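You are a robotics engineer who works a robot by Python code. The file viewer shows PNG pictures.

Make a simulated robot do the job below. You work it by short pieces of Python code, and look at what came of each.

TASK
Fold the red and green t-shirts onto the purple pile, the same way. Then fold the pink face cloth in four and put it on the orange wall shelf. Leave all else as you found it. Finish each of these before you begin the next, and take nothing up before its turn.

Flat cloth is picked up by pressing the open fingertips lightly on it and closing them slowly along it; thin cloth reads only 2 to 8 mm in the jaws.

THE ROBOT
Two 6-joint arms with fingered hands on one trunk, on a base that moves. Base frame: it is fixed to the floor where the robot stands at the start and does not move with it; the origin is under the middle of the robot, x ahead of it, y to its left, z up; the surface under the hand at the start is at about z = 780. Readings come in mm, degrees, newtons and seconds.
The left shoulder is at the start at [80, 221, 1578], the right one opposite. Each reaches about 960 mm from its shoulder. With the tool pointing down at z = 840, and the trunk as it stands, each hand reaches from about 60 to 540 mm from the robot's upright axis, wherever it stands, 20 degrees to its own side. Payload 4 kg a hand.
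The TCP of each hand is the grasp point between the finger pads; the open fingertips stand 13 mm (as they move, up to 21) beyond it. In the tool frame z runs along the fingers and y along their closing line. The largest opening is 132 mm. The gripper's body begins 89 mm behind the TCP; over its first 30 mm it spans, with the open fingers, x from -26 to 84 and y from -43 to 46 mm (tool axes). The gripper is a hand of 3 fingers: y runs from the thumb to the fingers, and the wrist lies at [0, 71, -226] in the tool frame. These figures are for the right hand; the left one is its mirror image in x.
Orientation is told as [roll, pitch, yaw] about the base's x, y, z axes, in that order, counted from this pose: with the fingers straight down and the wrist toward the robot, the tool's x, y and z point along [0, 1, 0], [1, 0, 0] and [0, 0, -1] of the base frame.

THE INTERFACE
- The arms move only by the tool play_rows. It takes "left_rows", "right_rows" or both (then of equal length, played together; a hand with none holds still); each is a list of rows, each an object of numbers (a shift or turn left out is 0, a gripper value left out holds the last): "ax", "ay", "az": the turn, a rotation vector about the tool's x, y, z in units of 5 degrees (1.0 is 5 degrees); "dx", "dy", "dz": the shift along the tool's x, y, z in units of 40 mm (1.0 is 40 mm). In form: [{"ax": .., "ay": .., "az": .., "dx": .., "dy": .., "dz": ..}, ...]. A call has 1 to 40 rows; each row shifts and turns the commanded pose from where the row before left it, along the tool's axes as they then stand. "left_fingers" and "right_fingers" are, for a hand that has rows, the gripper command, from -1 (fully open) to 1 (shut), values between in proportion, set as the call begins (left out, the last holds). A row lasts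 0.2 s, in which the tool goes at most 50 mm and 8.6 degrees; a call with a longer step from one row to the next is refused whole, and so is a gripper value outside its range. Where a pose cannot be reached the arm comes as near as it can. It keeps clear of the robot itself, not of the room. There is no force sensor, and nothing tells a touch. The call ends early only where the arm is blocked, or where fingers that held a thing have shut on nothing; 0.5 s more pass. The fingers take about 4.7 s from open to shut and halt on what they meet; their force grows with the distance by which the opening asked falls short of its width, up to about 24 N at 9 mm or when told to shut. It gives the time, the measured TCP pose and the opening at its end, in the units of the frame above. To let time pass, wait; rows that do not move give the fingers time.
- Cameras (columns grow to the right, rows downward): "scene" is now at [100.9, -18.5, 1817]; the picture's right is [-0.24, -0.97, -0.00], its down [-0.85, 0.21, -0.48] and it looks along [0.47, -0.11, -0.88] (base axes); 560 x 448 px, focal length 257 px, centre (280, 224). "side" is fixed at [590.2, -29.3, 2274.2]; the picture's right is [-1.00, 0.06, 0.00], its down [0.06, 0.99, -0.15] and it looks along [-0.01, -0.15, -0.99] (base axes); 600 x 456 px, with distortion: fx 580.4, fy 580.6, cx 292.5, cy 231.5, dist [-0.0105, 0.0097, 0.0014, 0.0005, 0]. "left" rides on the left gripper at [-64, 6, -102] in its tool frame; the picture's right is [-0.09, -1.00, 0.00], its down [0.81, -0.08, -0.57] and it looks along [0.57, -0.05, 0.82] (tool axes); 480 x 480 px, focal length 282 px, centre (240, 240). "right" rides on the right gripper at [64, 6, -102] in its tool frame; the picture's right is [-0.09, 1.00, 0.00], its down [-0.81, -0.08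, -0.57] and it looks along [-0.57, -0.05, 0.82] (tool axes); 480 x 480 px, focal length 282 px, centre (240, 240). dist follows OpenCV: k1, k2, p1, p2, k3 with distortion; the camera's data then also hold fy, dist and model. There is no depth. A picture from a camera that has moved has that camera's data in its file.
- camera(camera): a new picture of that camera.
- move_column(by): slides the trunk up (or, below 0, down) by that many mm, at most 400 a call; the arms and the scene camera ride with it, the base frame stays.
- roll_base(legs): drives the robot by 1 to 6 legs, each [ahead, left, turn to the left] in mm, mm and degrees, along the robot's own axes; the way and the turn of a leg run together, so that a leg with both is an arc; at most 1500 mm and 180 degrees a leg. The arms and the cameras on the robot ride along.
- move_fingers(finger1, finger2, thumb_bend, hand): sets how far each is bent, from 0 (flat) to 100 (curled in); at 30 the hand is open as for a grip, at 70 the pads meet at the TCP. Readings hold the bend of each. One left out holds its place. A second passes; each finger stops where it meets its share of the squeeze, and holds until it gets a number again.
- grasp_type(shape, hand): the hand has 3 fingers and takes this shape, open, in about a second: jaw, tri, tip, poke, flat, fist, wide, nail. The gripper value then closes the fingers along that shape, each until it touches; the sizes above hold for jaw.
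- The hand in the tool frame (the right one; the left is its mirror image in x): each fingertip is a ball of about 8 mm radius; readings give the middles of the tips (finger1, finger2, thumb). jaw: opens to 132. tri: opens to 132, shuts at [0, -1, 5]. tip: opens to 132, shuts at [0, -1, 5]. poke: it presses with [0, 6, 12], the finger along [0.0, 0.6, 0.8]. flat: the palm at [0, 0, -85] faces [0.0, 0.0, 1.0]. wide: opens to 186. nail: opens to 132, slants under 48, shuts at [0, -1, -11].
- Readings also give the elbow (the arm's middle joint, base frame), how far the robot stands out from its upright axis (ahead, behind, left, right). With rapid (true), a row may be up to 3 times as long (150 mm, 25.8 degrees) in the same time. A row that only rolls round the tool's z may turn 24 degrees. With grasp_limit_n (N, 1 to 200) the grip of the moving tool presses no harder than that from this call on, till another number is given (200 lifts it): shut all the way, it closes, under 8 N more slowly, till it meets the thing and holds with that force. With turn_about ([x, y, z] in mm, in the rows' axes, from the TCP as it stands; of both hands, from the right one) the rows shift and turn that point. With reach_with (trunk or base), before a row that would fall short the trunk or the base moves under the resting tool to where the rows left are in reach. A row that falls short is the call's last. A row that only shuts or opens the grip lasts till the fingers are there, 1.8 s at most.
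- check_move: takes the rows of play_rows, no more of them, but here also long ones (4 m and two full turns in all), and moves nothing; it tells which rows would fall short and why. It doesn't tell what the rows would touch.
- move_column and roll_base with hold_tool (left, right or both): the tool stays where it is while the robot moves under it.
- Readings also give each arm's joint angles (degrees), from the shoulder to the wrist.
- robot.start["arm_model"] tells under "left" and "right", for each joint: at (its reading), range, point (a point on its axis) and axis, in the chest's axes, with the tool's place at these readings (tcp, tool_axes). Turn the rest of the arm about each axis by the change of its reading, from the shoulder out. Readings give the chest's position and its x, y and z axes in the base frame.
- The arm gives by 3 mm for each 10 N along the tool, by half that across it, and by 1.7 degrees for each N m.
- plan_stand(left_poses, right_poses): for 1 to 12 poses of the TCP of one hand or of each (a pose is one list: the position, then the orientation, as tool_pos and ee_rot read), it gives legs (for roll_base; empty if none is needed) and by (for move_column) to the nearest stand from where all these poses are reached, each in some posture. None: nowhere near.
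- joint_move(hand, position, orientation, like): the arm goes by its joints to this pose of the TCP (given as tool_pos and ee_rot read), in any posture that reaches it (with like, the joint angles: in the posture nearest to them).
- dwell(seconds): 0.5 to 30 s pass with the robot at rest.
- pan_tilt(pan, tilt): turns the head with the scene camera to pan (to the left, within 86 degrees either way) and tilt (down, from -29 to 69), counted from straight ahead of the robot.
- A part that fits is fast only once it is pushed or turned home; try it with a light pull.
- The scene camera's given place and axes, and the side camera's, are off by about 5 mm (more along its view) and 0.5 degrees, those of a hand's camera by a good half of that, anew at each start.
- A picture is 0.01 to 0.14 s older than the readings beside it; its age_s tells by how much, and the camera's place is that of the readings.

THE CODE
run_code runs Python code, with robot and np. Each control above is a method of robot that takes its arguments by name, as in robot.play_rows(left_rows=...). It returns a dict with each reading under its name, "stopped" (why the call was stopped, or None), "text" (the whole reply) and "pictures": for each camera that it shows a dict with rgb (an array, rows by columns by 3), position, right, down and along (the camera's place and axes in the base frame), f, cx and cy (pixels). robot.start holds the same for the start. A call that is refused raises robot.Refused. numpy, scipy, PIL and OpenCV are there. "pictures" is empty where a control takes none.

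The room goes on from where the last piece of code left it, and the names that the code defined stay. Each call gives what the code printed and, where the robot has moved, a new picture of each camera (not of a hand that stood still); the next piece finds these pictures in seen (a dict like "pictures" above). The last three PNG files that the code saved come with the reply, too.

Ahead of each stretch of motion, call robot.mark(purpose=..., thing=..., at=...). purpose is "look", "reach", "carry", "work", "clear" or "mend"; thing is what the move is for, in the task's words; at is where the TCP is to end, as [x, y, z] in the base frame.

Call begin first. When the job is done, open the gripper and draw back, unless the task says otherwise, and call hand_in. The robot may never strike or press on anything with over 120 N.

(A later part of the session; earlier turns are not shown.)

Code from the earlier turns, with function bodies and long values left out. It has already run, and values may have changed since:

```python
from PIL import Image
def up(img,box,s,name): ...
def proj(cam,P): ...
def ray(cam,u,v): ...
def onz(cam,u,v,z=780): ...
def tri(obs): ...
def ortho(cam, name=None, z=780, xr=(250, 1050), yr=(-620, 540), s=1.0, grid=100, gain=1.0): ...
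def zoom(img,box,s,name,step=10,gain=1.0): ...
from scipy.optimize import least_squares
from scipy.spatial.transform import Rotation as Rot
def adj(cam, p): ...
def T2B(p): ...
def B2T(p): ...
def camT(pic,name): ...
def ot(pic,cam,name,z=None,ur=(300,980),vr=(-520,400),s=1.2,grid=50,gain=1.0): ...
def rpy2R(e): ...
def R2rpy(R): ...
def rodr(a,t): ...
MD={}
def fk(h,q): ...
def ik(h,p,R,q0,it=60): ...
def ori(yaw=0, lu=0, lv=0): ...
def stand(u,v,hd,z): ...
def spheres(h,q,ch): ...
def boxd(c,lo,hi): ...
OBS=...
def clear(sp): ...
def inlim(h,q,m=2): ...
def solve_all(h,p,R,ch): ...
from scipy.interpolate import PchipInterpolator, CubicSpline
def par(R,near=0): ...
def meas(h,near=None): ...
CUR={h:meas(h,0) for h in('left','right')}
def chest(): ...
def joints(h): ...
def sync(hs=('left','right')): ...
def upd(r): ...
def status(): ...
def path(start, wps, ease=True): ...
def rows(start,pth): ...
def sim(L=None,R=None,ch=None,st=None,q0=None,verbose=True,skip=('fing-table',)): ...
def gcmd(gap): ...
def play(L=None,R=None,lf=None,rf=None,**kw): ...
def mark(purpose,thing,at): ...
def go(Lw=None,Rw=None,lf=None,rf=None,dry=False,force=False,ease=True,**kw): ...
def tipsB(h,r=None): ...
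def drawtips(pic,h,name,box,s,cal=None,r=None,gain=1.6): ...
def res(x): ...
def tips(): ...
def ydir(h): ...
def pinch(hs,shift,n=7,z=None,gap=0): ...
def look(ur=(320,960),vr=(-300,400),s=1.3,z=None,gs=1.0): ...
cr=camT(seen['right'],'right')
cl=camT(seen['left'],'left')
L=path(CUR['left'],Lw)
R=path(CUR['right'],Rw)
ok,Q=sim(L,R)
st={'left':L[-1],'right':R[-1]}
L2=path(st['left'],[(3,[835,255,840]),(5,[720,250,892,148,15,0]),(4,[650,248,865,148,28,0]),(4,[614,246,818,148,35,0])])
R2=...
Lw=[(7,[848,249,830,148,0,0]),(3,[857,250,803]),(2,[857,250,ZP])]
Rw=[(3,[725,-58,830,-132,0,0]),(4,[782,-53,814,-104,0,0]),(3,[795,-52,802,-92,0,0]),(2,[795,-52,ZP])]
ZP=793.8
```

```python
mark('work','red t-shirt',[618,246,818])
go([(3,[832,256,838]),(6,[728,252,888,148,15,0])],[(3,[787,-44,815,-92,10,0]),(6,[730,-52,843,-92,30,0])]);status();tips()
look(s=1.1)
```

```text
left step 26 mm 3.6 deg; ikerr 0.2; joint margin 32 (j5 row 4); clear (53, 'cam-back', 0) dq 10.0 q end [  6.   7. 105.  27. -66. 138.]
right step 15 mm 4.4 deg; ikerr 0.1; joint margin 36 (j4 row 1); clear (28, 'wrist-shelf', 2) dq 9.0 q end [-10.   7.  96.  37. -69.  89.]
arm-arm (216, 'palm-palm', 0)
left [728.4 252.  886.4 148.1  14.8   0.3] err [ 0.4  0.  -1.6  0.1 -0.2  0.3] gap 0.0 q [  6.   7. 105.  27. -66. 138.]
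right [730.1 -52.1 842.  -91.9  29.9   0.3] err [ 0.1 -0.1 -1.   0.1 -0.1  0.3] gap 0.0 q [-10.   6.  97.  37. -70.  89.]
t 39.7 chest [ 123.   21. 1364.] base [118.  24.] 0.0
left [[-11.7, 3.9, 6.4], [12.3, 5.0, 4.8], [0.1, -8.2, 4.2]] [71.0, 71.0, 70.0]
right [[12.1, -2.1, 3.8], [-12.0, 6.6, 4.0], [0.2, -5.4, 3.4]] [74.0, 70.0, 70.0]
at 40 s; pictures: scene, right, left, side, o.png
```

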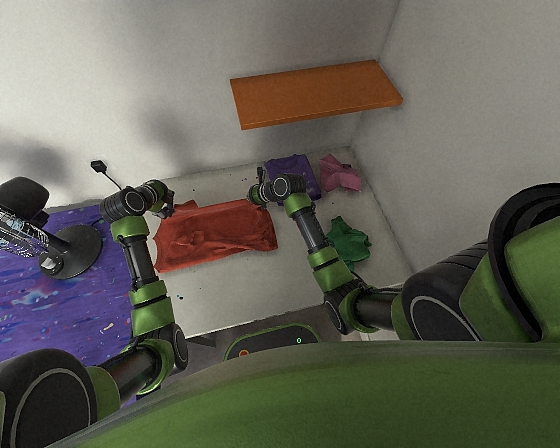

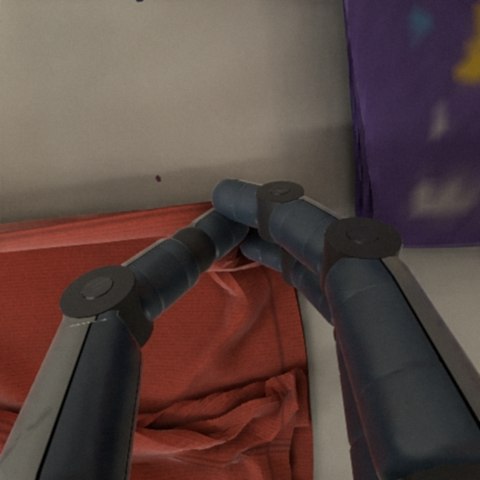

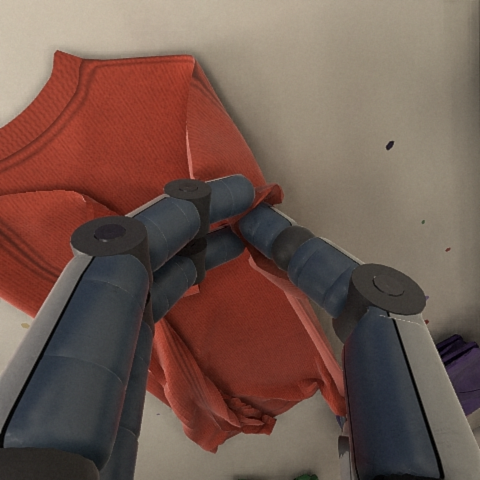

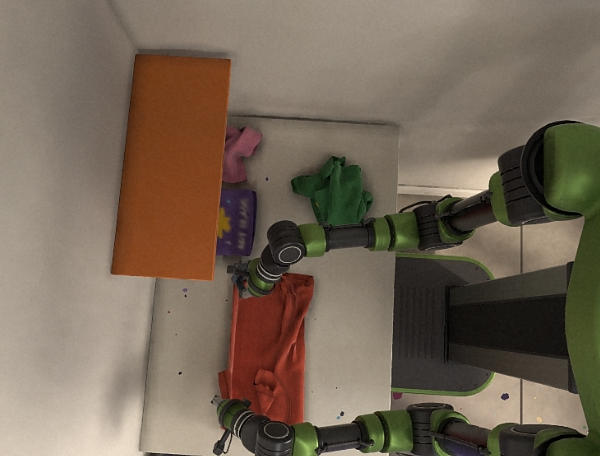

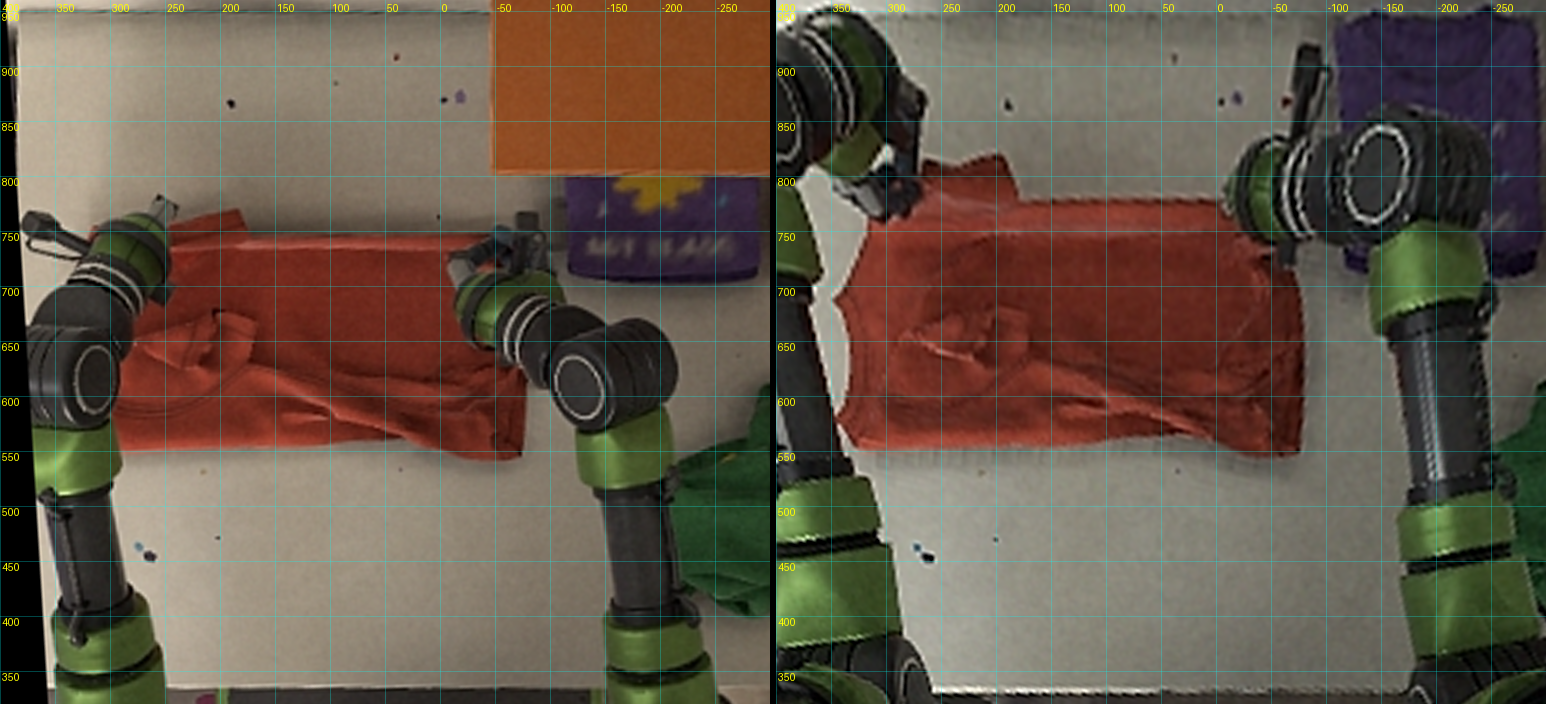

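```python
go([(4,[668,250,870,148,26,0]),(4,[628,248,820,148,35,0])],[(4,[690,-55,832,-92,42,0]),(4,[664,-57,806,-92,52,0])]);status()
look(s=1.1)
```

```text
left step 21 mm 3.6 deg; ikerr 0.2; joint margin 32 (j2 row 4); clear (81, 'palm-table', 7) dq 8.0 q end [ 10. -19. 111.  55. -36. 102.]
right step 14 mm 4.0 deg; ikerr 0.1; joint margin 43 (j2 row 4); clear (47, 'palm-table', 7) dq 5.0 q end [-14. -13. 101.  48. -40.  62.]
arm-arm (220, 'palm-palm', 6)
left [627.7 248.6 818.9 148.1  34.9   0.2] err [-0.3  0.6 -1.1  0.1 -0.1  0.2] gap 0.0 q [ 10. -20. 111.  55. -36. 102.]
right [664.1 -57.1 805.9 -91.9  52.1   0.1] err [ 0.1 -0.1 -0.1  0.1  0.1  0.1] gap 0.0 q [-14. -13. 101.  48. -40.  62.]
t 43.7 chest [ 121.   20. 1364.] base [118.  24.] 0.0
at 44 s; pictures: scene, right, left, side, o.png
```

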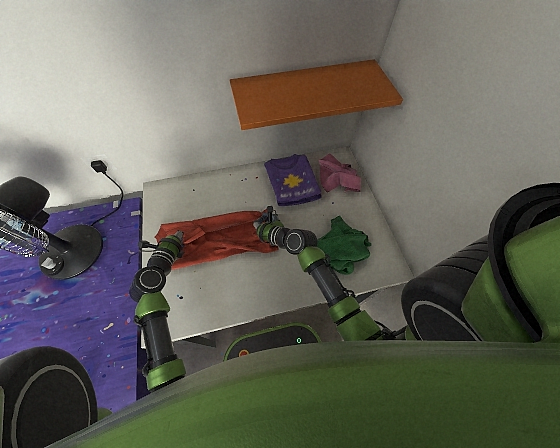

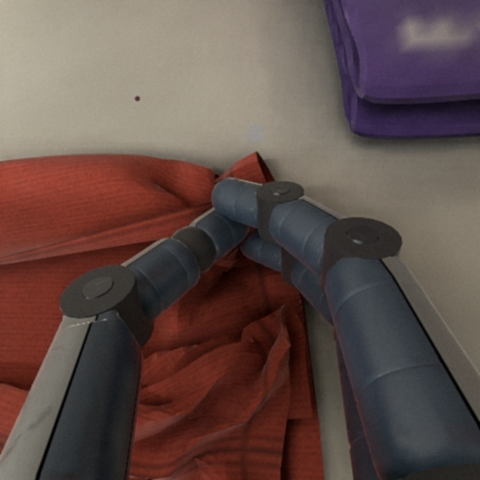

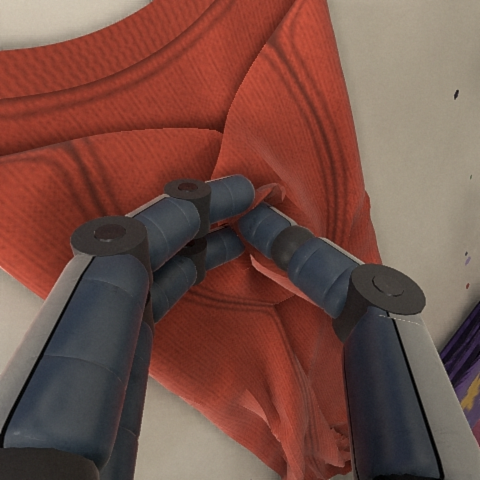

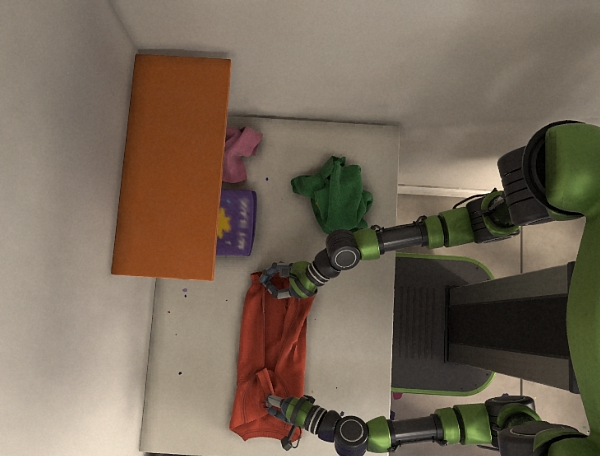

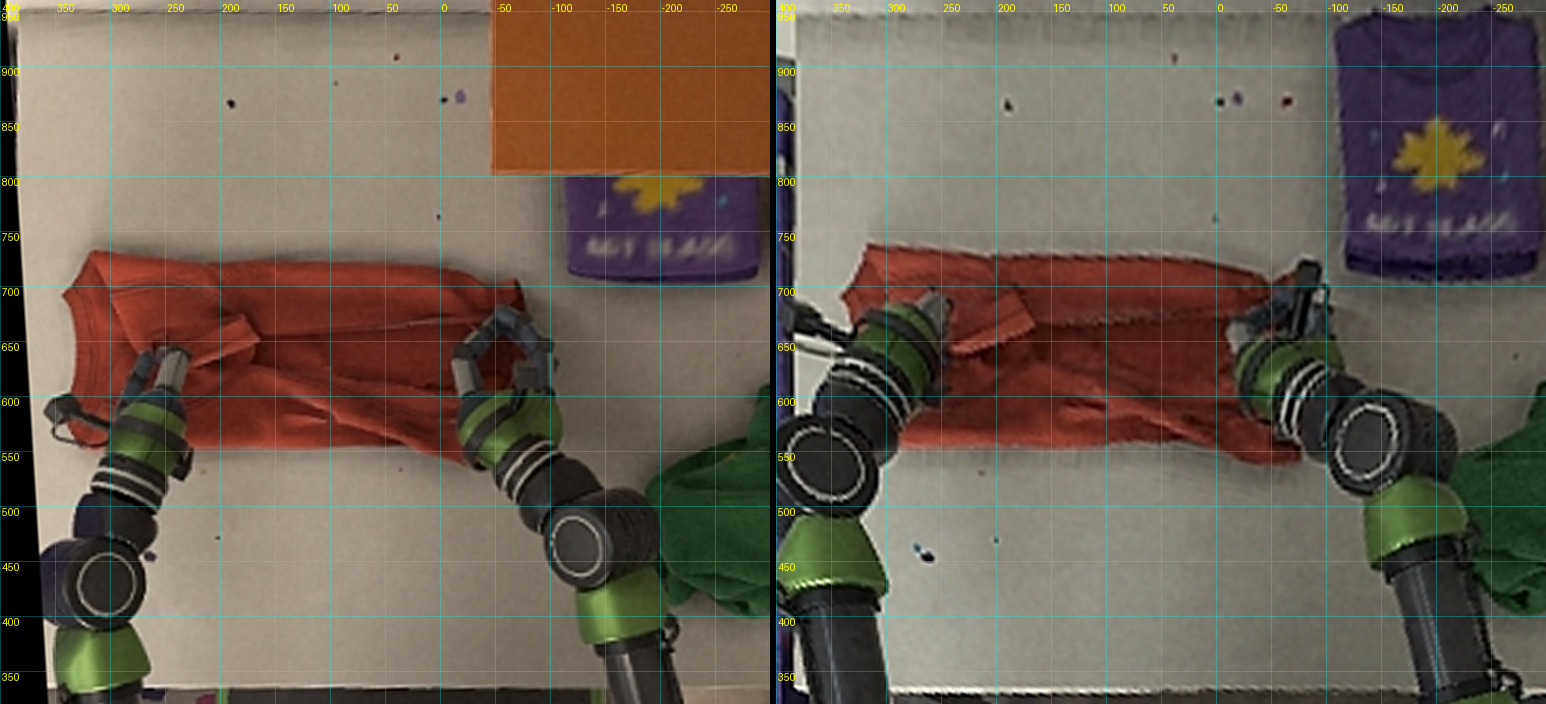

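```python
go([(3,[610,248,816])],[(3,[662,-57,803])])
mark('clear','red t-shirt',[640,100,900])
go([(2,[609,248,816]),(3,[598,248,822]),(4,[600,225,875,135,15,0]),(7,[690,10,875,100,0,0])],
   [(2,[661,-57,803]),(3,[650,-57,809]),(4,[600,-60,850,-92,30,0]),(7,[545,-62,865,-92,5,0])],lf=gcmd(34),rf=gcmd(34));status()
look(s=1.1)
```

```text
left step 9 mm 0.0 deg; ikerr 0.1; joint margin 35 (j2 row 2); clear (77, 'palm-table', 2) dq 1.0 q end [ 10. -22. 112.  57. -36.  99.]
right step 2 mm 0.0 deg; ikerr 0.0; joint margin 46 (j2 row 0); clear (44, 'palm-table', 1) dq 0.0 q end [-14. -13. 101.  48. -40.  61.]
arm-arm (220, 'palm-palm', 0)
left step 47 mm 7.9 deg; ikerr 0.1; joint margin 24 (j2 row 7); clear (72, 'wrist-shelf', 15) dq 12.0 q end [-19.  21.  87.  34. -87. 124.]
right step 20 mm 7.3 deg; ikerr 0.1; joint margin 19 (j4 row 15); clear (44, 'palm-table', 0) dq 10.0 q end [-11.  -5. 119.  38. -96. 112.]
arm-arm (56, 'palm-cam', 15)
left [690.5   9.7 873.1 100.1  -0.1   0.4] err [ 0.5 -0.3 -1.9  0.1 -0.1  0.4] gap 33.7 q [-19.  21.  88.  34. -87. 124.]
right [545.4 -62.8 864.4 -91.8   4.7   0.2] err [ 0.4 -0.8 -0.6  0.2 -0.3  0.2] gap 32.9 q [-12.  -6. 119.  38. -96. 112.]
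t 49.9 chest [ 122.   20. 1364.] base [118.  24.] 0.0
at 50 s; pictures: scene, right, left, side, o.png
```

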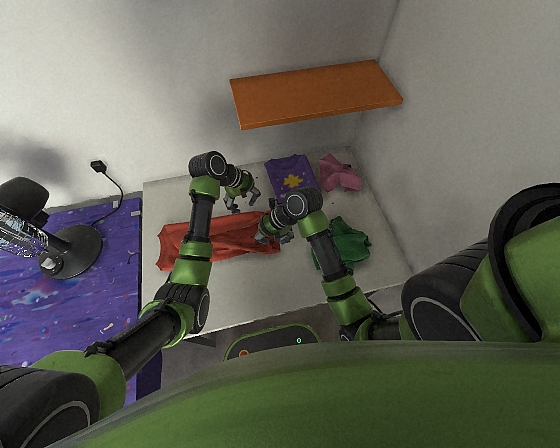

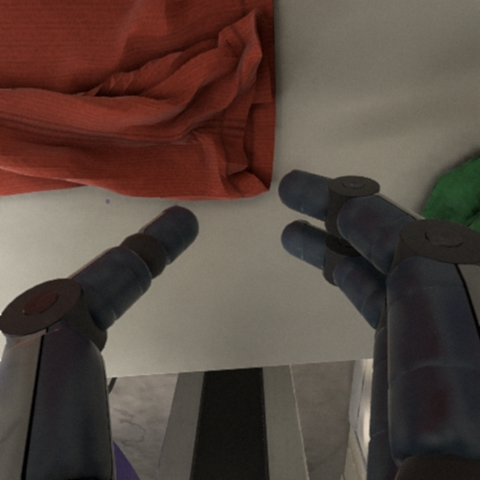

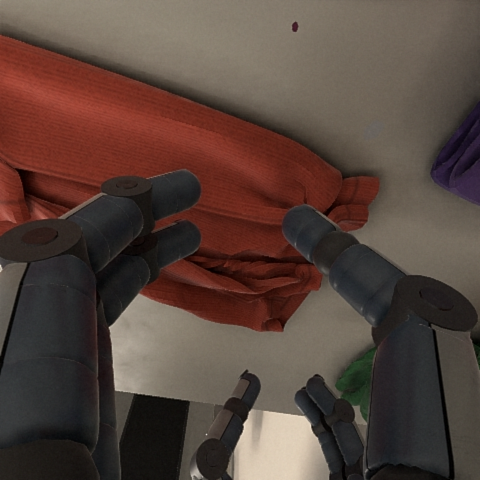

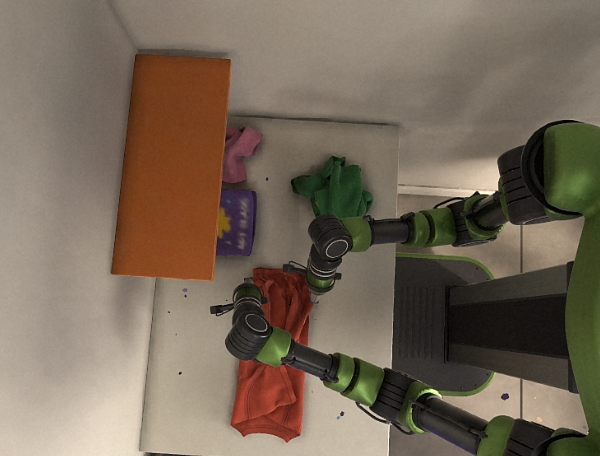

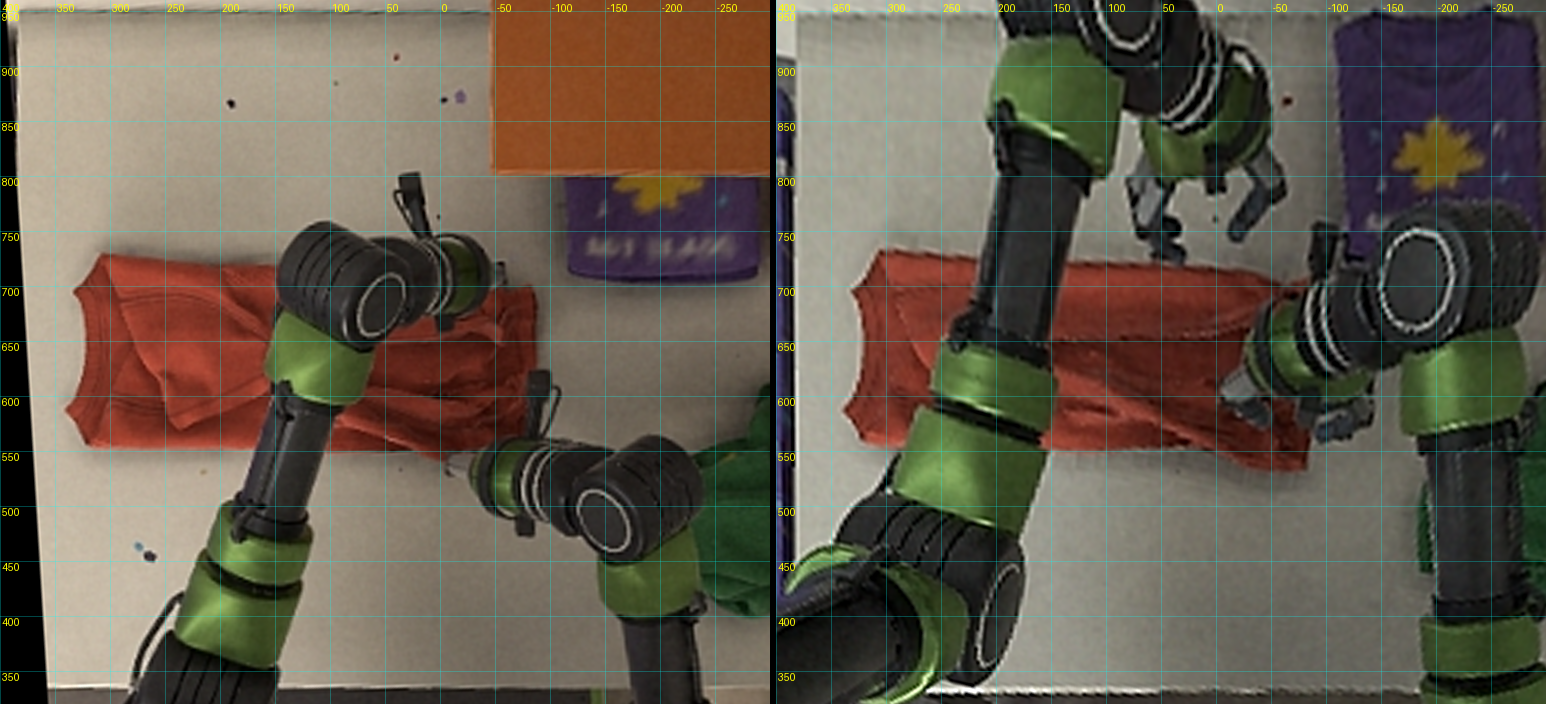

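```python
def lookh(ur,vr,s=3,z=None,gl=1.3,gr=1.8,grid=20,hs=('left','right'),name='h.png'):
    ims=[]
    for h in hs:
        ot(robot.camera(camera=h)['pictures'][h],h,'t.png',z,ur,vr,s,grid,gain={'left':gl,'right':gr}.get(h,1.4));ims.append(Image.open('t.png').copy())
    import os;os.remove('t.png')
    I=Image.new('RGB',(sum(i.width+6 for i in ims),ims[0].height));x=0
    for i in ims:I.paste(i,(x,0));x+=i.width+6
    I.save(name)
lookh((510,750),(-120,80),3.5,z=788)
```

```text
at 50 s; pictures: h.png
```

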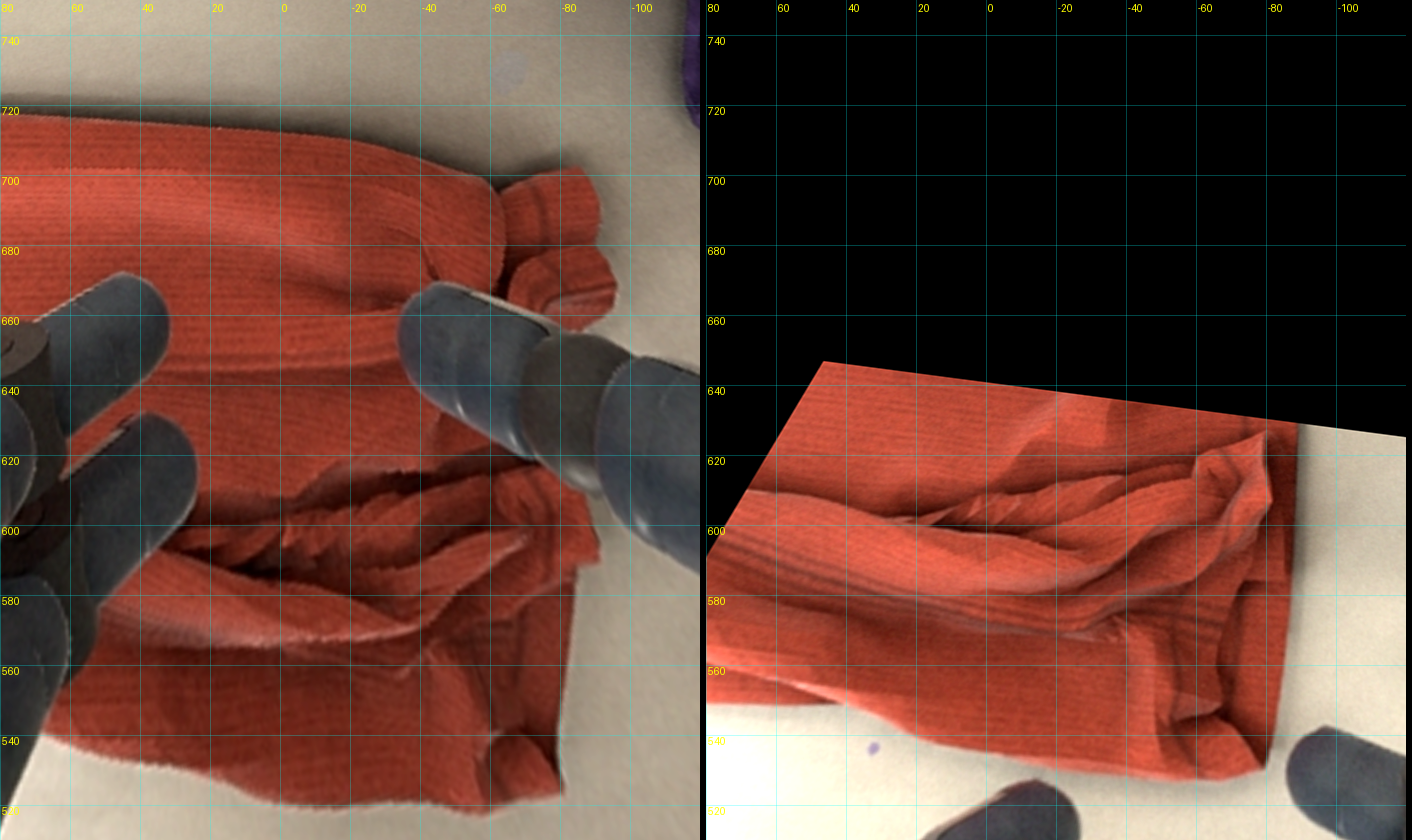

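```python
Lw=[(4,[686,-52,822,106,0,0]),(2,[686,-57,801]),(2,[686,-57,ZP])]
Rw=[(4,[560,-52,822,-113,0,0]),(2,[561,-51,801,-115]),(2,[561,-51,ZP])]
L=path(CUR['left'],Lw);R=path(CUR['right'],Rw);ok,Q=sim(L,R)
st={'left':L[-1],'right':R[-1]}
L2=path(st['left'],[(4,[690,-12,862,106,0,-3]),(5,[700,110,922,106,0,-15]),(4,[708,210,890,106,0,-28]),(4,[712,262,822,106,0,-38])])
R2=path(st['right'],[(4,[565,-8,862,-115,5,0]),(5,[575,112,922,-112,15,-8]),(4,[582,212,890,-110,20,-18]),(4,[586,264,822,-108,20,-28])])
sim(L2,R2,None,st,Q)
```

```text
left step 27 mm 2.1 deg; ikerr 0.2; joint margin 30 (j4 row 0); clear (63, 'wrist-shelf', 1) dq 5.0 q end [-26.  23.  72.  31. -68. 127.]
right step 15 mm 7.3 deg; ikerr 0.1; joint margin 21 (j4 row 0); clear (73, 'palm-table', 7) dq 6.0 q end [-14.  -6. 107.  31. -76. 129.]
arm-arm (9, 'palm-cam', 4)
left step 30 mm 3.4 deg; ikerr 0.1; joint margin 15 (j4 row 16); clear (69, 'wrist-shelf', 2) dq 9.0 q end [  23.   27.   54.   75. -100.   88.]
right step 30 mm 3.4 deg; ikerr 0.1; joint margin 8 (j5 row 16); clear (81, 'palm-table', 0) dq 10.0 q end [-60.  34.  56. -21. -65. 164.]
arm-arm (-53, 'fore-wrist', 16)
at 50 s; pictures: none, as the robot has not moved
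```

```python
from scipy.optimize import minimize
def body_clear(sp,ch):
    out=[]
    for c,r,n in sp:
        cc=ch[1].T@(c-ch[0]);out.append(boxd(cc,[-300,-118,-2000],[-60,118,0])-r)
        if n!='upper': out.append(boxd(cc,[-150,-130,-230],[120,130,150])-r)
    return np.array(out)
def optpose(ws,wt,ch,q0,cl=28,aa=28,jm=10,x0=None):
    # ws: {hand: desired 6-vector}; wt: {hand: 6 tolerances (0 = fixed)}
    hs=list(ws);idx=[(h,i) for h in hs for i in range(6) if wt[h][i]>0];qq={h:np.array(q0[h],float) for h in hs}
    def build(x):
        W={h:np.array(ws[h],float) for h in hs}
        for (h,i),d in zip(idx,x):W[h][i]+=d*wt[h][i]
        return W
    def f(x):
        W=build(x);r=list(x);SP={}
        for h in hs:
            q,e=ik(h,ch[1].T@(W[h][:3]-ch[0]),ch[1].T@ori(*W[h][3:]),qq[h],it=25)
            for _ in range(2):
                pp,RR,ps,axs=fk(h,q);ee=np.r_[ch[1].T@(W[h][:3]-ch[0])-pp,200*Rot.from_matrix(ch[1].T@ori(*W[h][3:])@RR.T).as_rotvec()]
                J=np.vstack([np.cross(axs,pp-ps).T,200*axs.T]);q=q+np.degrees(J.T@np.linalg.solve(J@J.T+25*np.eye(6),ee))*(e<1)
            f.q[h]=q;r.append(max(e-1,0)/3)
            mg=np.minimum(q-MD[h]['rng'][:,0],MD[h]['rng'][:,1]-q);r+=list(np.maximum(jm-mg,0)/1.5)
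            SP[h]=sp=spheres(h,q,ch)
            r+=[max(cl-(boxd(c,*b)-rr),0)/4 for c,rr,n in sp for k,b in OBS.items() if not(n=='fing' and k=='table')]
            r+=list(np.maximum(8-body_clear(sp,ch),0)/4)
        if len(hs)==2:
            A=np.array([[*c,r_] for c,r_,n in SP['left']]);B=np.array([[*c,r_] for c,r_,n in SP['right']])
            D=np.linalg.norm(A[:,None,:3]-B[None,:,:3],axis=2)-A[:,None,3]-B[None,:,3]
            r+=list(np.maximum(aa-D,0).ravel()/4)
        return np.array(r)
    f.q={}
    s=least_squares(f,np.zeros(len(idx)) if x0 is None else x0,diff_step=None,x_scale=1,max_nfev=40,jac='2-point',method='trf') if idx else None
    x=s.x if idx else []
    c=f(x)
    return build(x),dict(f.q),float(np.sum(c[len(idx):]**2)),x
ch=chest();q=Q;x0=None
keys=[((690,-12,862),(565,-8,862),-3),((700,110,922),(575,112,922),-15),((708,210,890),(582,212,890),-28),((712,262,822),(586,264,822),-35)]
for a,b,lv in keys:
    W,q,c,x0=optpose({'left':[*a,106,0,lv],'right':[*b,-115,0,lv]},{'left':[0,0,0,20,20,20],'right':[0,0,0,20,20,20]},ch,q,x0=x0)
    print(W['left'],W['right'],round(c,1),q['left'],q['right'])
```

```text
[690.  -12.  862.  106.   -4.1  -4.8] [ 565.    -8.   862.  -116.9    3.5   -1.2] 0.0 [-19.   22.1  82.7  37.5 -81.9 129.2] [-22.5  -3.1 116.1  23.1 -79.3 140.7]
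[700.  110.  922.  106.1  -3.5 -17.1] [ 575.   112.   922.  -116.8    3.2  -12.9] 0.0 [ -0.2  20.1  92.   55.  -94.8 123.2] [-42.   15.  105.7   3.7 -89.9 156.9]
[708.  210.  890.  107.3   1.5 -35.1] [ 582.   212.   890.  -114.7    0.5  -18.8] 0.0 [ 17.4  19.9  78.2  75.1 -97.1 105.2] [-50.2  28.7  79.4  -0.9 -83.8 162. ]
[712.  262.  822.  107.4   3.4 -43.1] [ 586.   264.   822.  -112.4   -3.6  -17.9] 0.0 [  24.7   27.1   50.9   80.1 -100.    85.2] [-51.4  37.7  53.1   3.4 -68.8 162. ]
at 50 s; pictures: none, as the robot has not moved
```

```python
mark('reach','red t-shirt',[686,-57,795])
go([(4,[687,-52,822,106,0,0]),(2,[687,-57,801]),(2,[687,-57,ZP])],[(4,[559,-52,822,-118,0,0]),(2,[560,-52,801,-120]),(2,[560,-52,ZP])]);status()
pinch(['left','right'],{'left':10,'right':-10},n=7);status();tips()
```

```text
left step 27 mm 2.1 deg; ikerr 0.2; joint margin 30 (j4 row 0); clear (62, 'wrist-shelf', 1) dq 5.0 q end [-26.  23.  71.  31. -68. 127.]
right step 15 mm 9.0 deg; ikerr 0.2; joint margin 21 (j4 row 0); clear (73, 'palm-table', 7) dq 8.0 q end [-15.  -7. 108.  29. -73. 133.]
arm-arm (15, 'palm-cam', 4)
Traceback (most recent call last):
  File "code32", line 3, in <module>
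    go([(4,[687,-52,822,106,0,0]),(2,[687,-57,801]),(2,[687,-57,ZP])],[(4,[559,-52,822,-118,0,0]),(2,[560,-52,801,-120]),(2,[560,-52,ZP])]);status()
    ~~^^^^^^^^^^^^^^^^^^^^^^^^^^^^^^^^^^^^^^^^^^^^^^^^^^^^^^^^^^^^^^^^^^^^^^^^^^^^^^^^^^^^^^^^^^^^^^^^^^^^^^^^^^^^^^^^^^^^^^^^^^^^^^^^^^^^^
  File "code8", line 81, in go
    return play(L,R,lf,rf,**kw)
  File "code8", line 69, in play
    r=upd(robot.play_rows(**a))
          ~~~~~~~~~~~~~~~^^^^^
Refused: row 3 steps farther than a row can; nothing moved
at 50 s; pictures: scene, side
```

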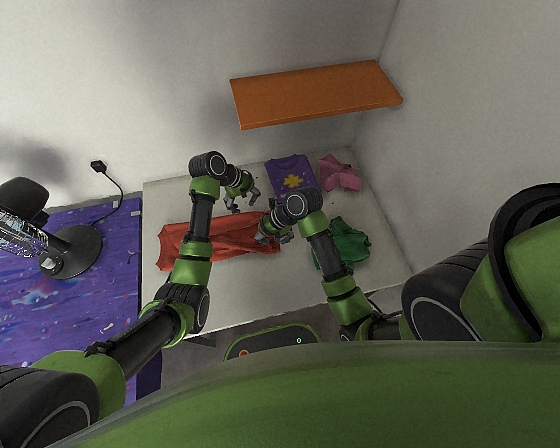

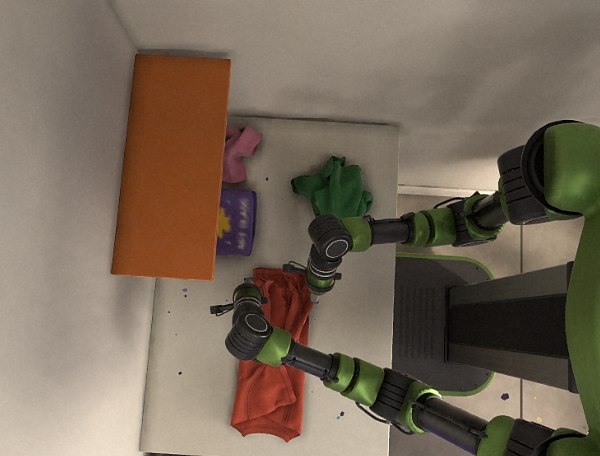

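```python
def path(start,wps,ease=True,k=1.0):
    ts=[0];X=[np.array(start,float)]
    for n,w in wps:
        w=list(w)+[None]*(6-len(w))
        ts.append(ts[-1]+n);X.append(np.array([X[-1][i] if w[i] is None else w[i] for i in range(6)],float))
    N=ts[-1]
    if ease: ts=[-1]+ts+[N+1];X=[X[0]]+X+[X[-1]]
    M=int(np.ceil(N*k-1e-6))
    return PchipInterpolator(ts,np.array(X))(np.arange(1,M+1)*N/M)
def toofast(st,pt,mm=49.5,dg=8.5):
    if pt is None:return 0
    rw=rows(st,pt)
    return max(max(np.linalg.norm([r['dx'],r['dy'],r['dz']])*40/mm,np.linalg.norm([r['ax'],r['ay'],r['az']])*5/dg) for r in rw)
def mk(Lw,Rw,ease=True,st=None,mm=49.5):
    st=st or CUR;k=1.0
    while True:
        L=path(st['left'],Lw,ease,k) if Lw else None;R=path(st['right'],Rw,ease,k) if Rw else None
        f=max(toofast(st['left'],L,mm),toofast(st['right'],R,mm))
        if f<=1:return L,R
        k*=max(f,1.03)
def go(Lw=None,Rw=None,lf=None,rf=None,dry=False,force=False,ease=True,mm=49.5,**kw):
    L,R=mk(Lw,Rw,ease,mm=mm)
    ok,_=sim(L,R)
    if dry: return ok
    if not ok and not force: raise Exception('plan not ok')
    return play(L,R,lf,rf,**kw)
go([(4,[687,-52,822,106,0,0]),(2,[687,-57,801]),(2,[687,-57,ZP])],[(4,[559,-52,822,-116,0,0]),(2,[560,-52,801,-120]),(2,[560,-52,ZP])]);status()
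pinch(['left','right'],{'left':10,'right':-10},n=7);status();tips()
```

```text
left step 27 mm 2.1 deg; ikerr 0.2; joint margin 30 (j4 row 0); clear (62, 'wrist-shelf', 1) dq 5.0 q end [-26.  23.  71.  31. -68. 127.]
right step 15 mm 8.3 deg; ikerr 0.2; joint margin 21 (j4 row 0); clear (73, 'palm-table', 7) dq 7.0 q end [-15.  -7. 108.  29. -73. 133.]
arm-arm (14, 'palm-cam', 3)
left [688.6 -57.  797.8 106.2  -0.2   0.7] err [ 1.6 -0.   4.   0.2 -0.2  0.7] gap 34.4 q [-26.  23.  72.  30. -69. 128.]
right [ 559.8  -52.   795.5 -119.8    0.2    0.1] err [-0.2  0.   1.7  0.2  0.2  0.1] gap 34.4 q [-15.  -7. 109.  28. -73. 133.]
t 52.0 chest [ 120.   20. 1364.] base [118.  24.] 0.0
left step 2 mm 0.0 deg; ikerr 0.1; joint margin 45 (j5 row 0); clear (73, 'palm-table', 0) dq 0.0 q end [-25.  22.  72.  31. -69. 127.]
right step 2 mm 0.0 deg; ikerr 0.0; joint margin 38 (j5 row 5); clear (73, 'palm-table', 0) dq 0.0 q end [-16.  -5. 107.  28. -73. 134.]
arm-arm (9, 'palm-cam', 4)
left [685.9 -47.9 796.9 106.2   0.1   0.5] err [ 1.7 -0.5  3.1  0.2  0.1  0.5] gap 3.0 q [-26.  22.  74.  30. -69. 127.]
right [ 565.4  -43.5  795.8 -119.7    0.2    0.2] err [ 0.4 -0.2  2.   0.3  0.2  0.2] gap 0.0 q [-16.  -6. 108.  28. -73. 134.]
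t 54.4 chest [ 120.   20. 1364.] base [118.  24.] 0.0
left [[-12.1, 8.2, 5.8], [12.4, 17.5, 3.0], [0.2, -2.5, 3.5]] [69.0, 66.0, 70.0]
right [[12.0, 5.7, 6.2], [-12.5, 5.4, 4.2], [0.1, -10.5, 4.5]] [71.0, 71.0, 69.0]
at 54 s; pictures: scene, right, left, side
```

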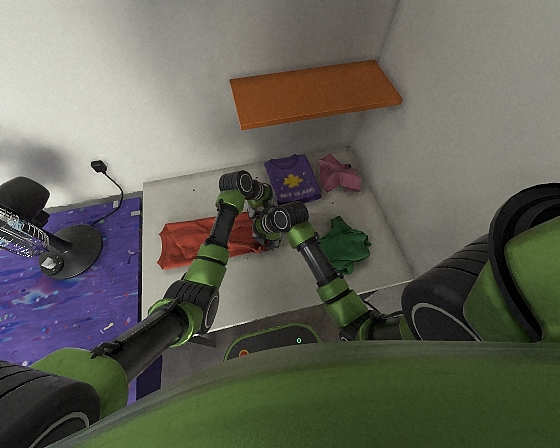

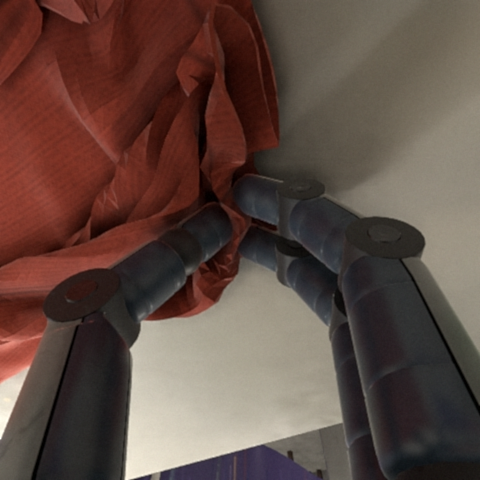

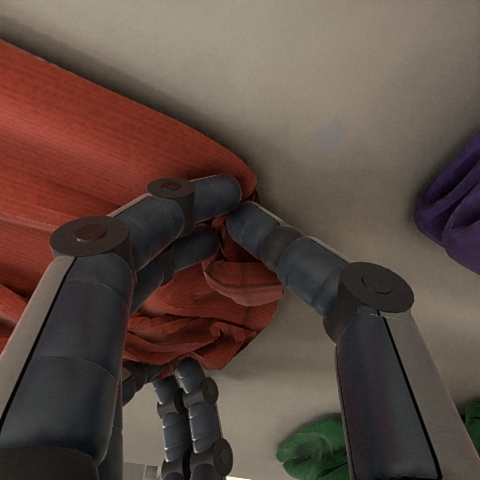

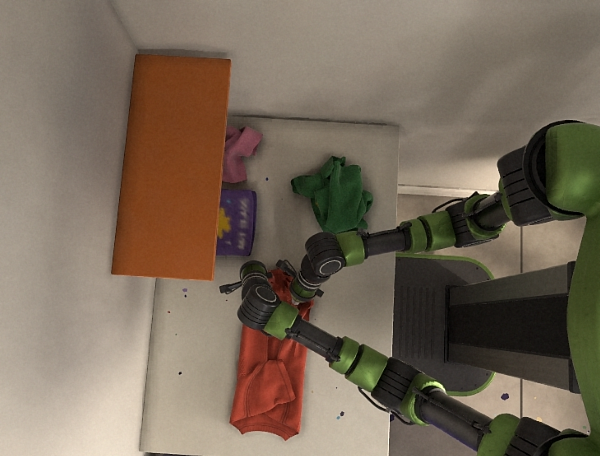

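```python
mark('work','red t-shirt',[712,262,822])
go([(4,[690,-8,860,106,-3,-5]),(6,[700,110,922,106,-3,-17])],[(4,[563,-6,860,-119,3,-1]),(6,[570,112,922,-117,3,-12])]);status();tips()
look(s=1.1)
```

```text
left step 30 mm 2.7 deg; ikerr 0.1; joint margin 21 (j4 row 9); clear (68, 'wrist-shelf', 2) dq 4.0 q end [ -0.  20.  92.  55. -94. 123.]
right step 30 mm 2.6 deg; ikerr 0.2; joint margin 15 (j5 row 9); clear (81, 'palm-table', 0) dq 4.0 q end [-42.  14. 107.   4. -90. 157.]
arm-arm (12, 'palm-cam', 0)
left [700.9 110.5 920.4 106.   -3.2 -16.9] err [ 0.9  0.5 -1.6  0.  -0.2  0.1] gap 2.2 q [ -0.  19.  93.  55. -95. 123.]
right [ 569.8  111.8  922.1 -116.8    3.1  -11.7] err [-0.2 -0.2  0.1  0.2  0.1  0.3] gap 0.0 q [-42.  14. 108.   4. -90. 158.]
t 57.1 chest [ 123.   21. 1364.] base [118.  24.] 0.0
left [[-12.1, 8.2, 5.8], [12.1, 14.7, 3.0], [0.2, -2.5, 3.5]] [69.0, 67.0, 70.0]
right [[12.3, 4.2, 4.8], [-12.2, 4.3, 5.7], [0.0, -7.9, 3.4]] [72.0, 71.0, 69.0]
at 57 s; pictures: scene, right, left, side, o.png
```

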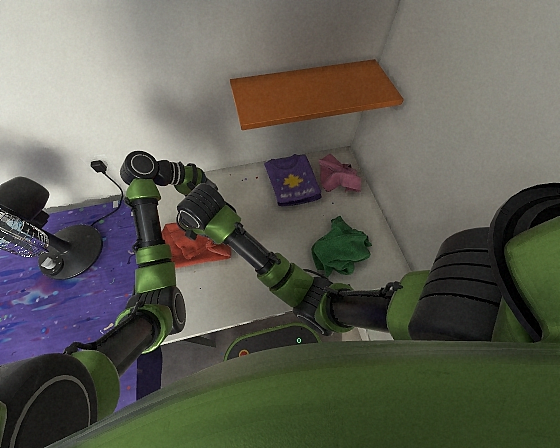

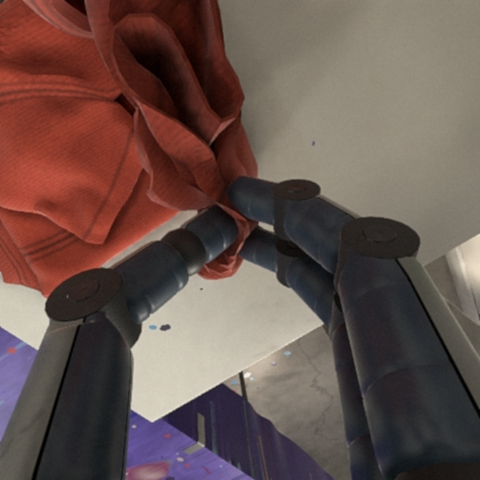

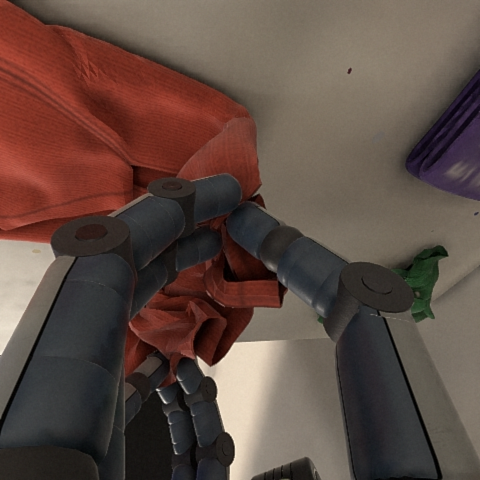

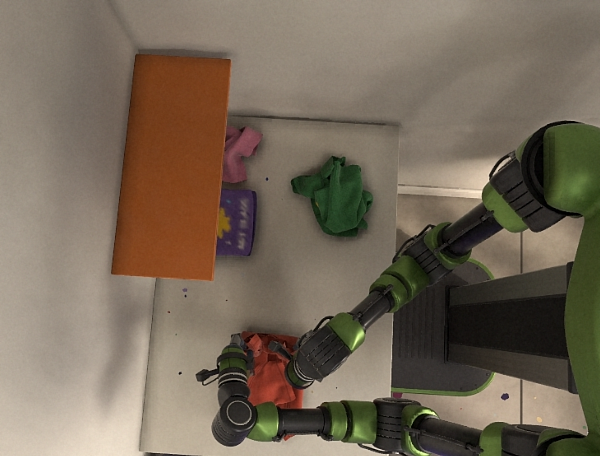

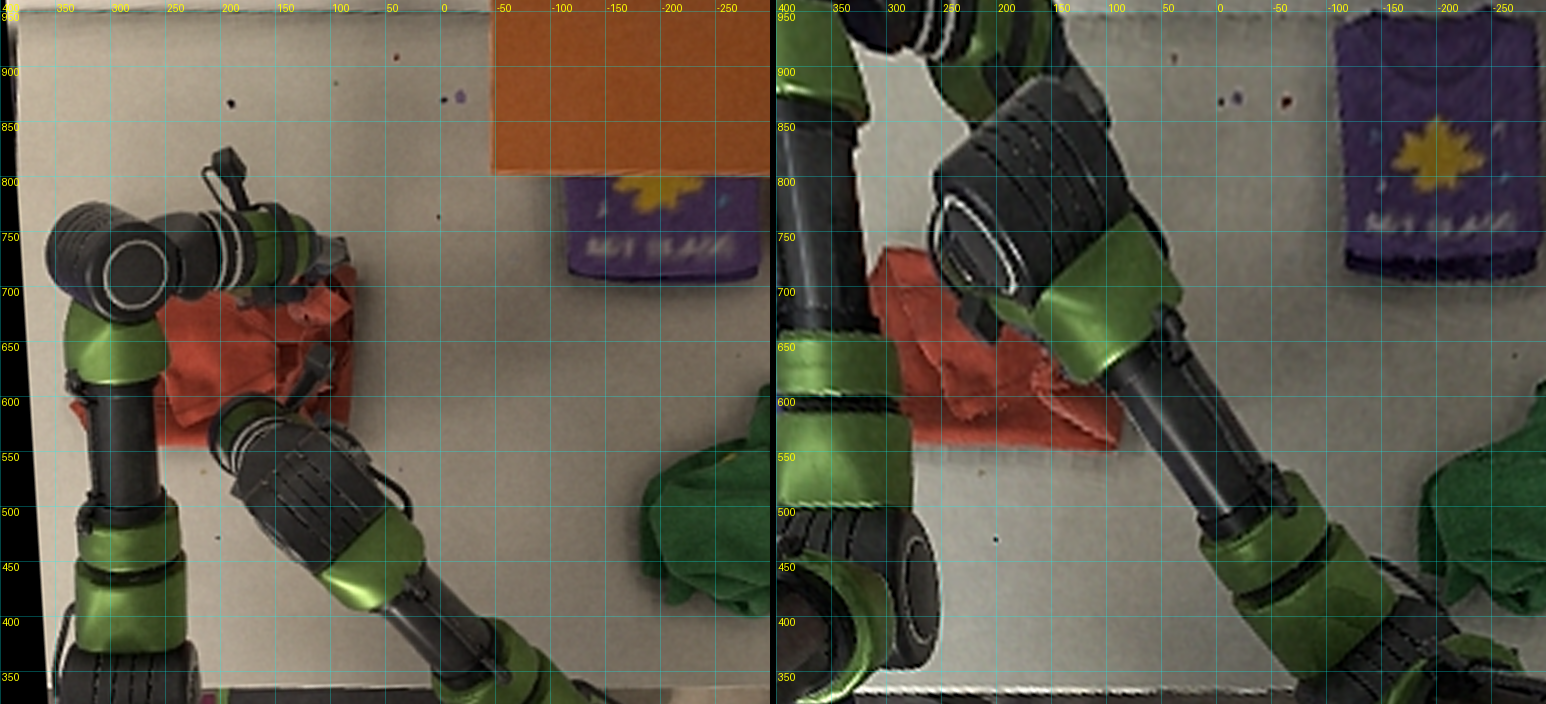

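```python
go([(4,[707,210,895,107,1,-35]),(5,[711,268,826,107,3,-43])],[(4,[573,212,895,-115,0,-18]),(5,[574,270,826,-112,-3,-18])]);status()
look(s=1.5,ur=(450,850),vr=(-50,400))
```

```text
left step 35 mm 6.2 deg; ikerr 0.0; joint margin 14 (j4 row 8); clear (78, 'palm-table', 8) dq 7.0 q end [  25.   27.   51.   80. -101.   86.]
right step 35 mm 2.4 deg; ikerr 0.2; joint margin 8 (j5 row 5); clear (100, 'palm-table', 8) dq 9.0 q end [-53.  37.  56.   3. -70. 163.]
arm-arm (19, 'fore-wrist', 8)
left [711.4 268.2 824.5 106.8   2.7 -42.8] err [ 0.4  0.2 -1.5 -0.2 -0.3  0.2] gap 1.9 q [  25.   27.   52.   80. -101.   86.]
right [ 573.1  270.8  826.1 -111.8   -2.9  -18. ] err [-0.9  0.8  0.1  0.2  0.1 -0. ] gap 0.0 q [-53.  36.  57.   2. -70. 163.]
t 60.1 chest [ 123.   23. 1364.] base [118.  24.] 0.0
at 60 s; pictures: scene, right, left, side, o.png
```

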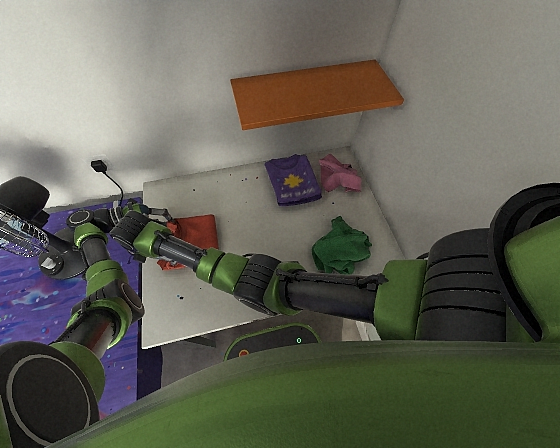

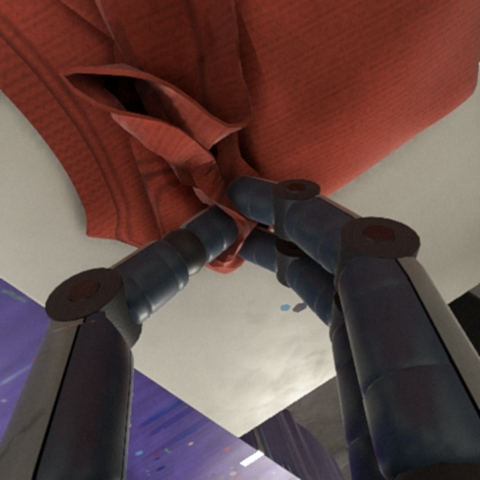

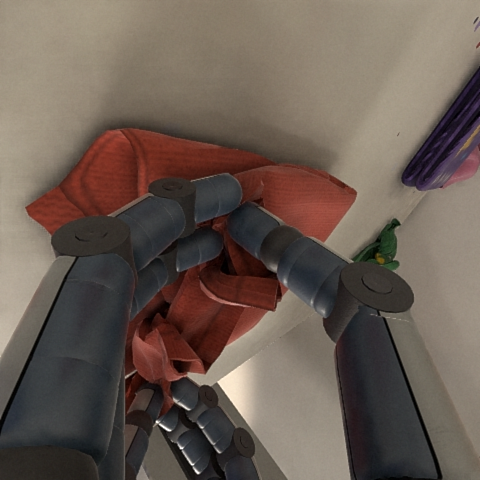

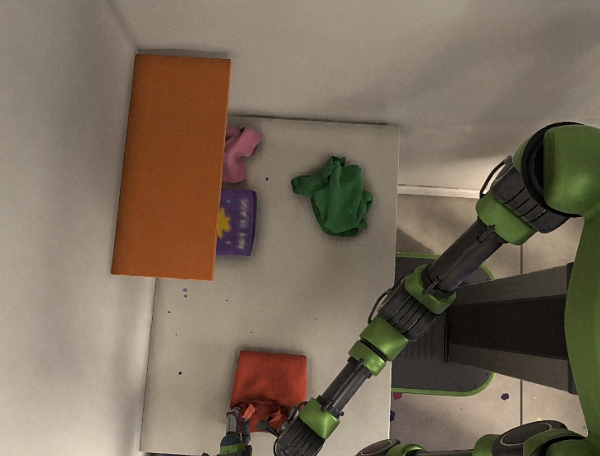

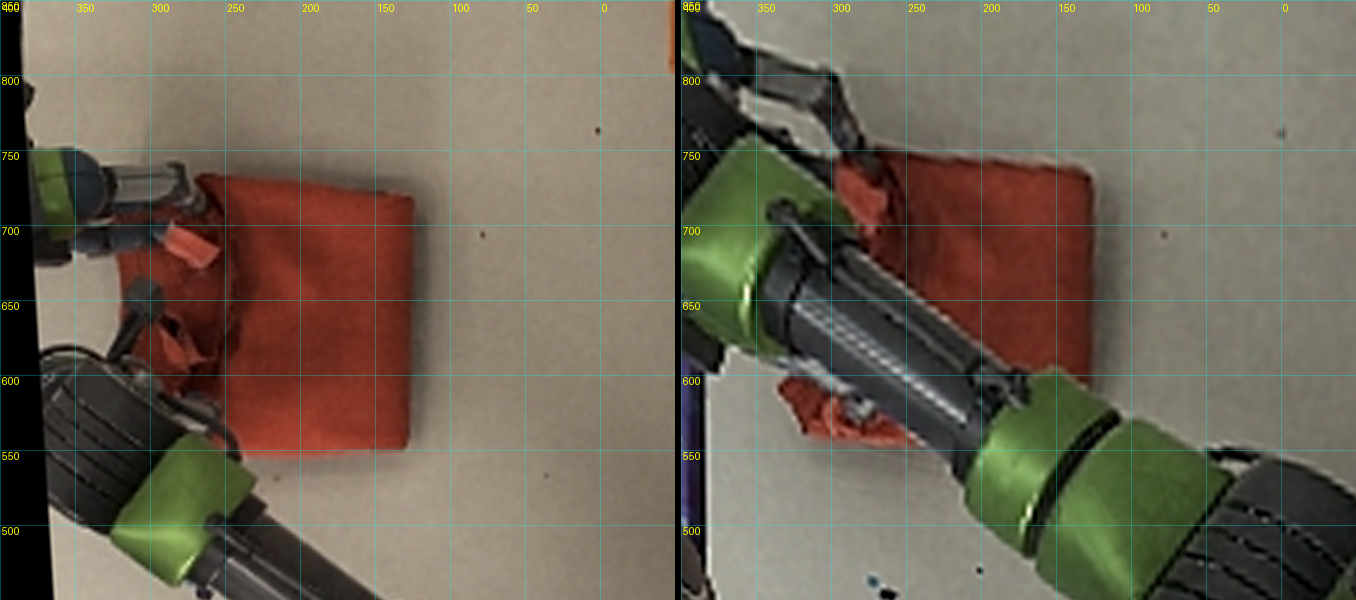

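```python
mark('clear','red t-shirt',[700,150,870])
go([(2,[711,270,820]),(3,[711,276,821]),(3,[709,272,860,107,2,-35]),(7,[701,140,868,106,0,-4])],
   [(2,[574,272,820]),(3,[574,278,821]),(3,[573,272,860,-113,-1,-14]),(7,[571,140,868,-119,0,0])],lf=gcmd(30),rf=gcmd(30));status()
look(s=1.5,ur=(450,850),vr=(-50,400))
lookh((520,760),(80,360),2.5,z=795)
```

```text
left step 28 mm 5.9 deg; ikerr 0.1; joint margin 14 (j4 row 6); clear (72, 'palm-table', 1) dq 8.0 q end [ -3.  17.  91.  41. -92. 117.]
right step 27 mm 2.9 deg; ikerr 0.1; joint margin 8 (j5 row 7); clear (94, 'palm-table', 1) dq 7.0 q end [-39.  10. 102.  14. -74. 159.]
arm-arm (14, 'fore-wrist', 4)
left [701.8 139.6 866.8 106.1  -0.2  -3.6] err [ 0.8 -0.4 -1.2  0.1 -0.2  0.4] gap 30.0 q [ -2.  17.  92.  41. -92. 117.]
right [ 570.3  139.6  867.9 -118.8   -0.2    0.2] err [-0.7 -0.4 -0.1  0.2 -0.2  0.2] gap 30.3 q [-40.  10. 102.  14. -74. 159.]
t 63.6 chest [ 123.   21. 1364.] base [118.  24.] 0.0
at 64 s; pictures: scene, right, left, side, o.png, h.png
```

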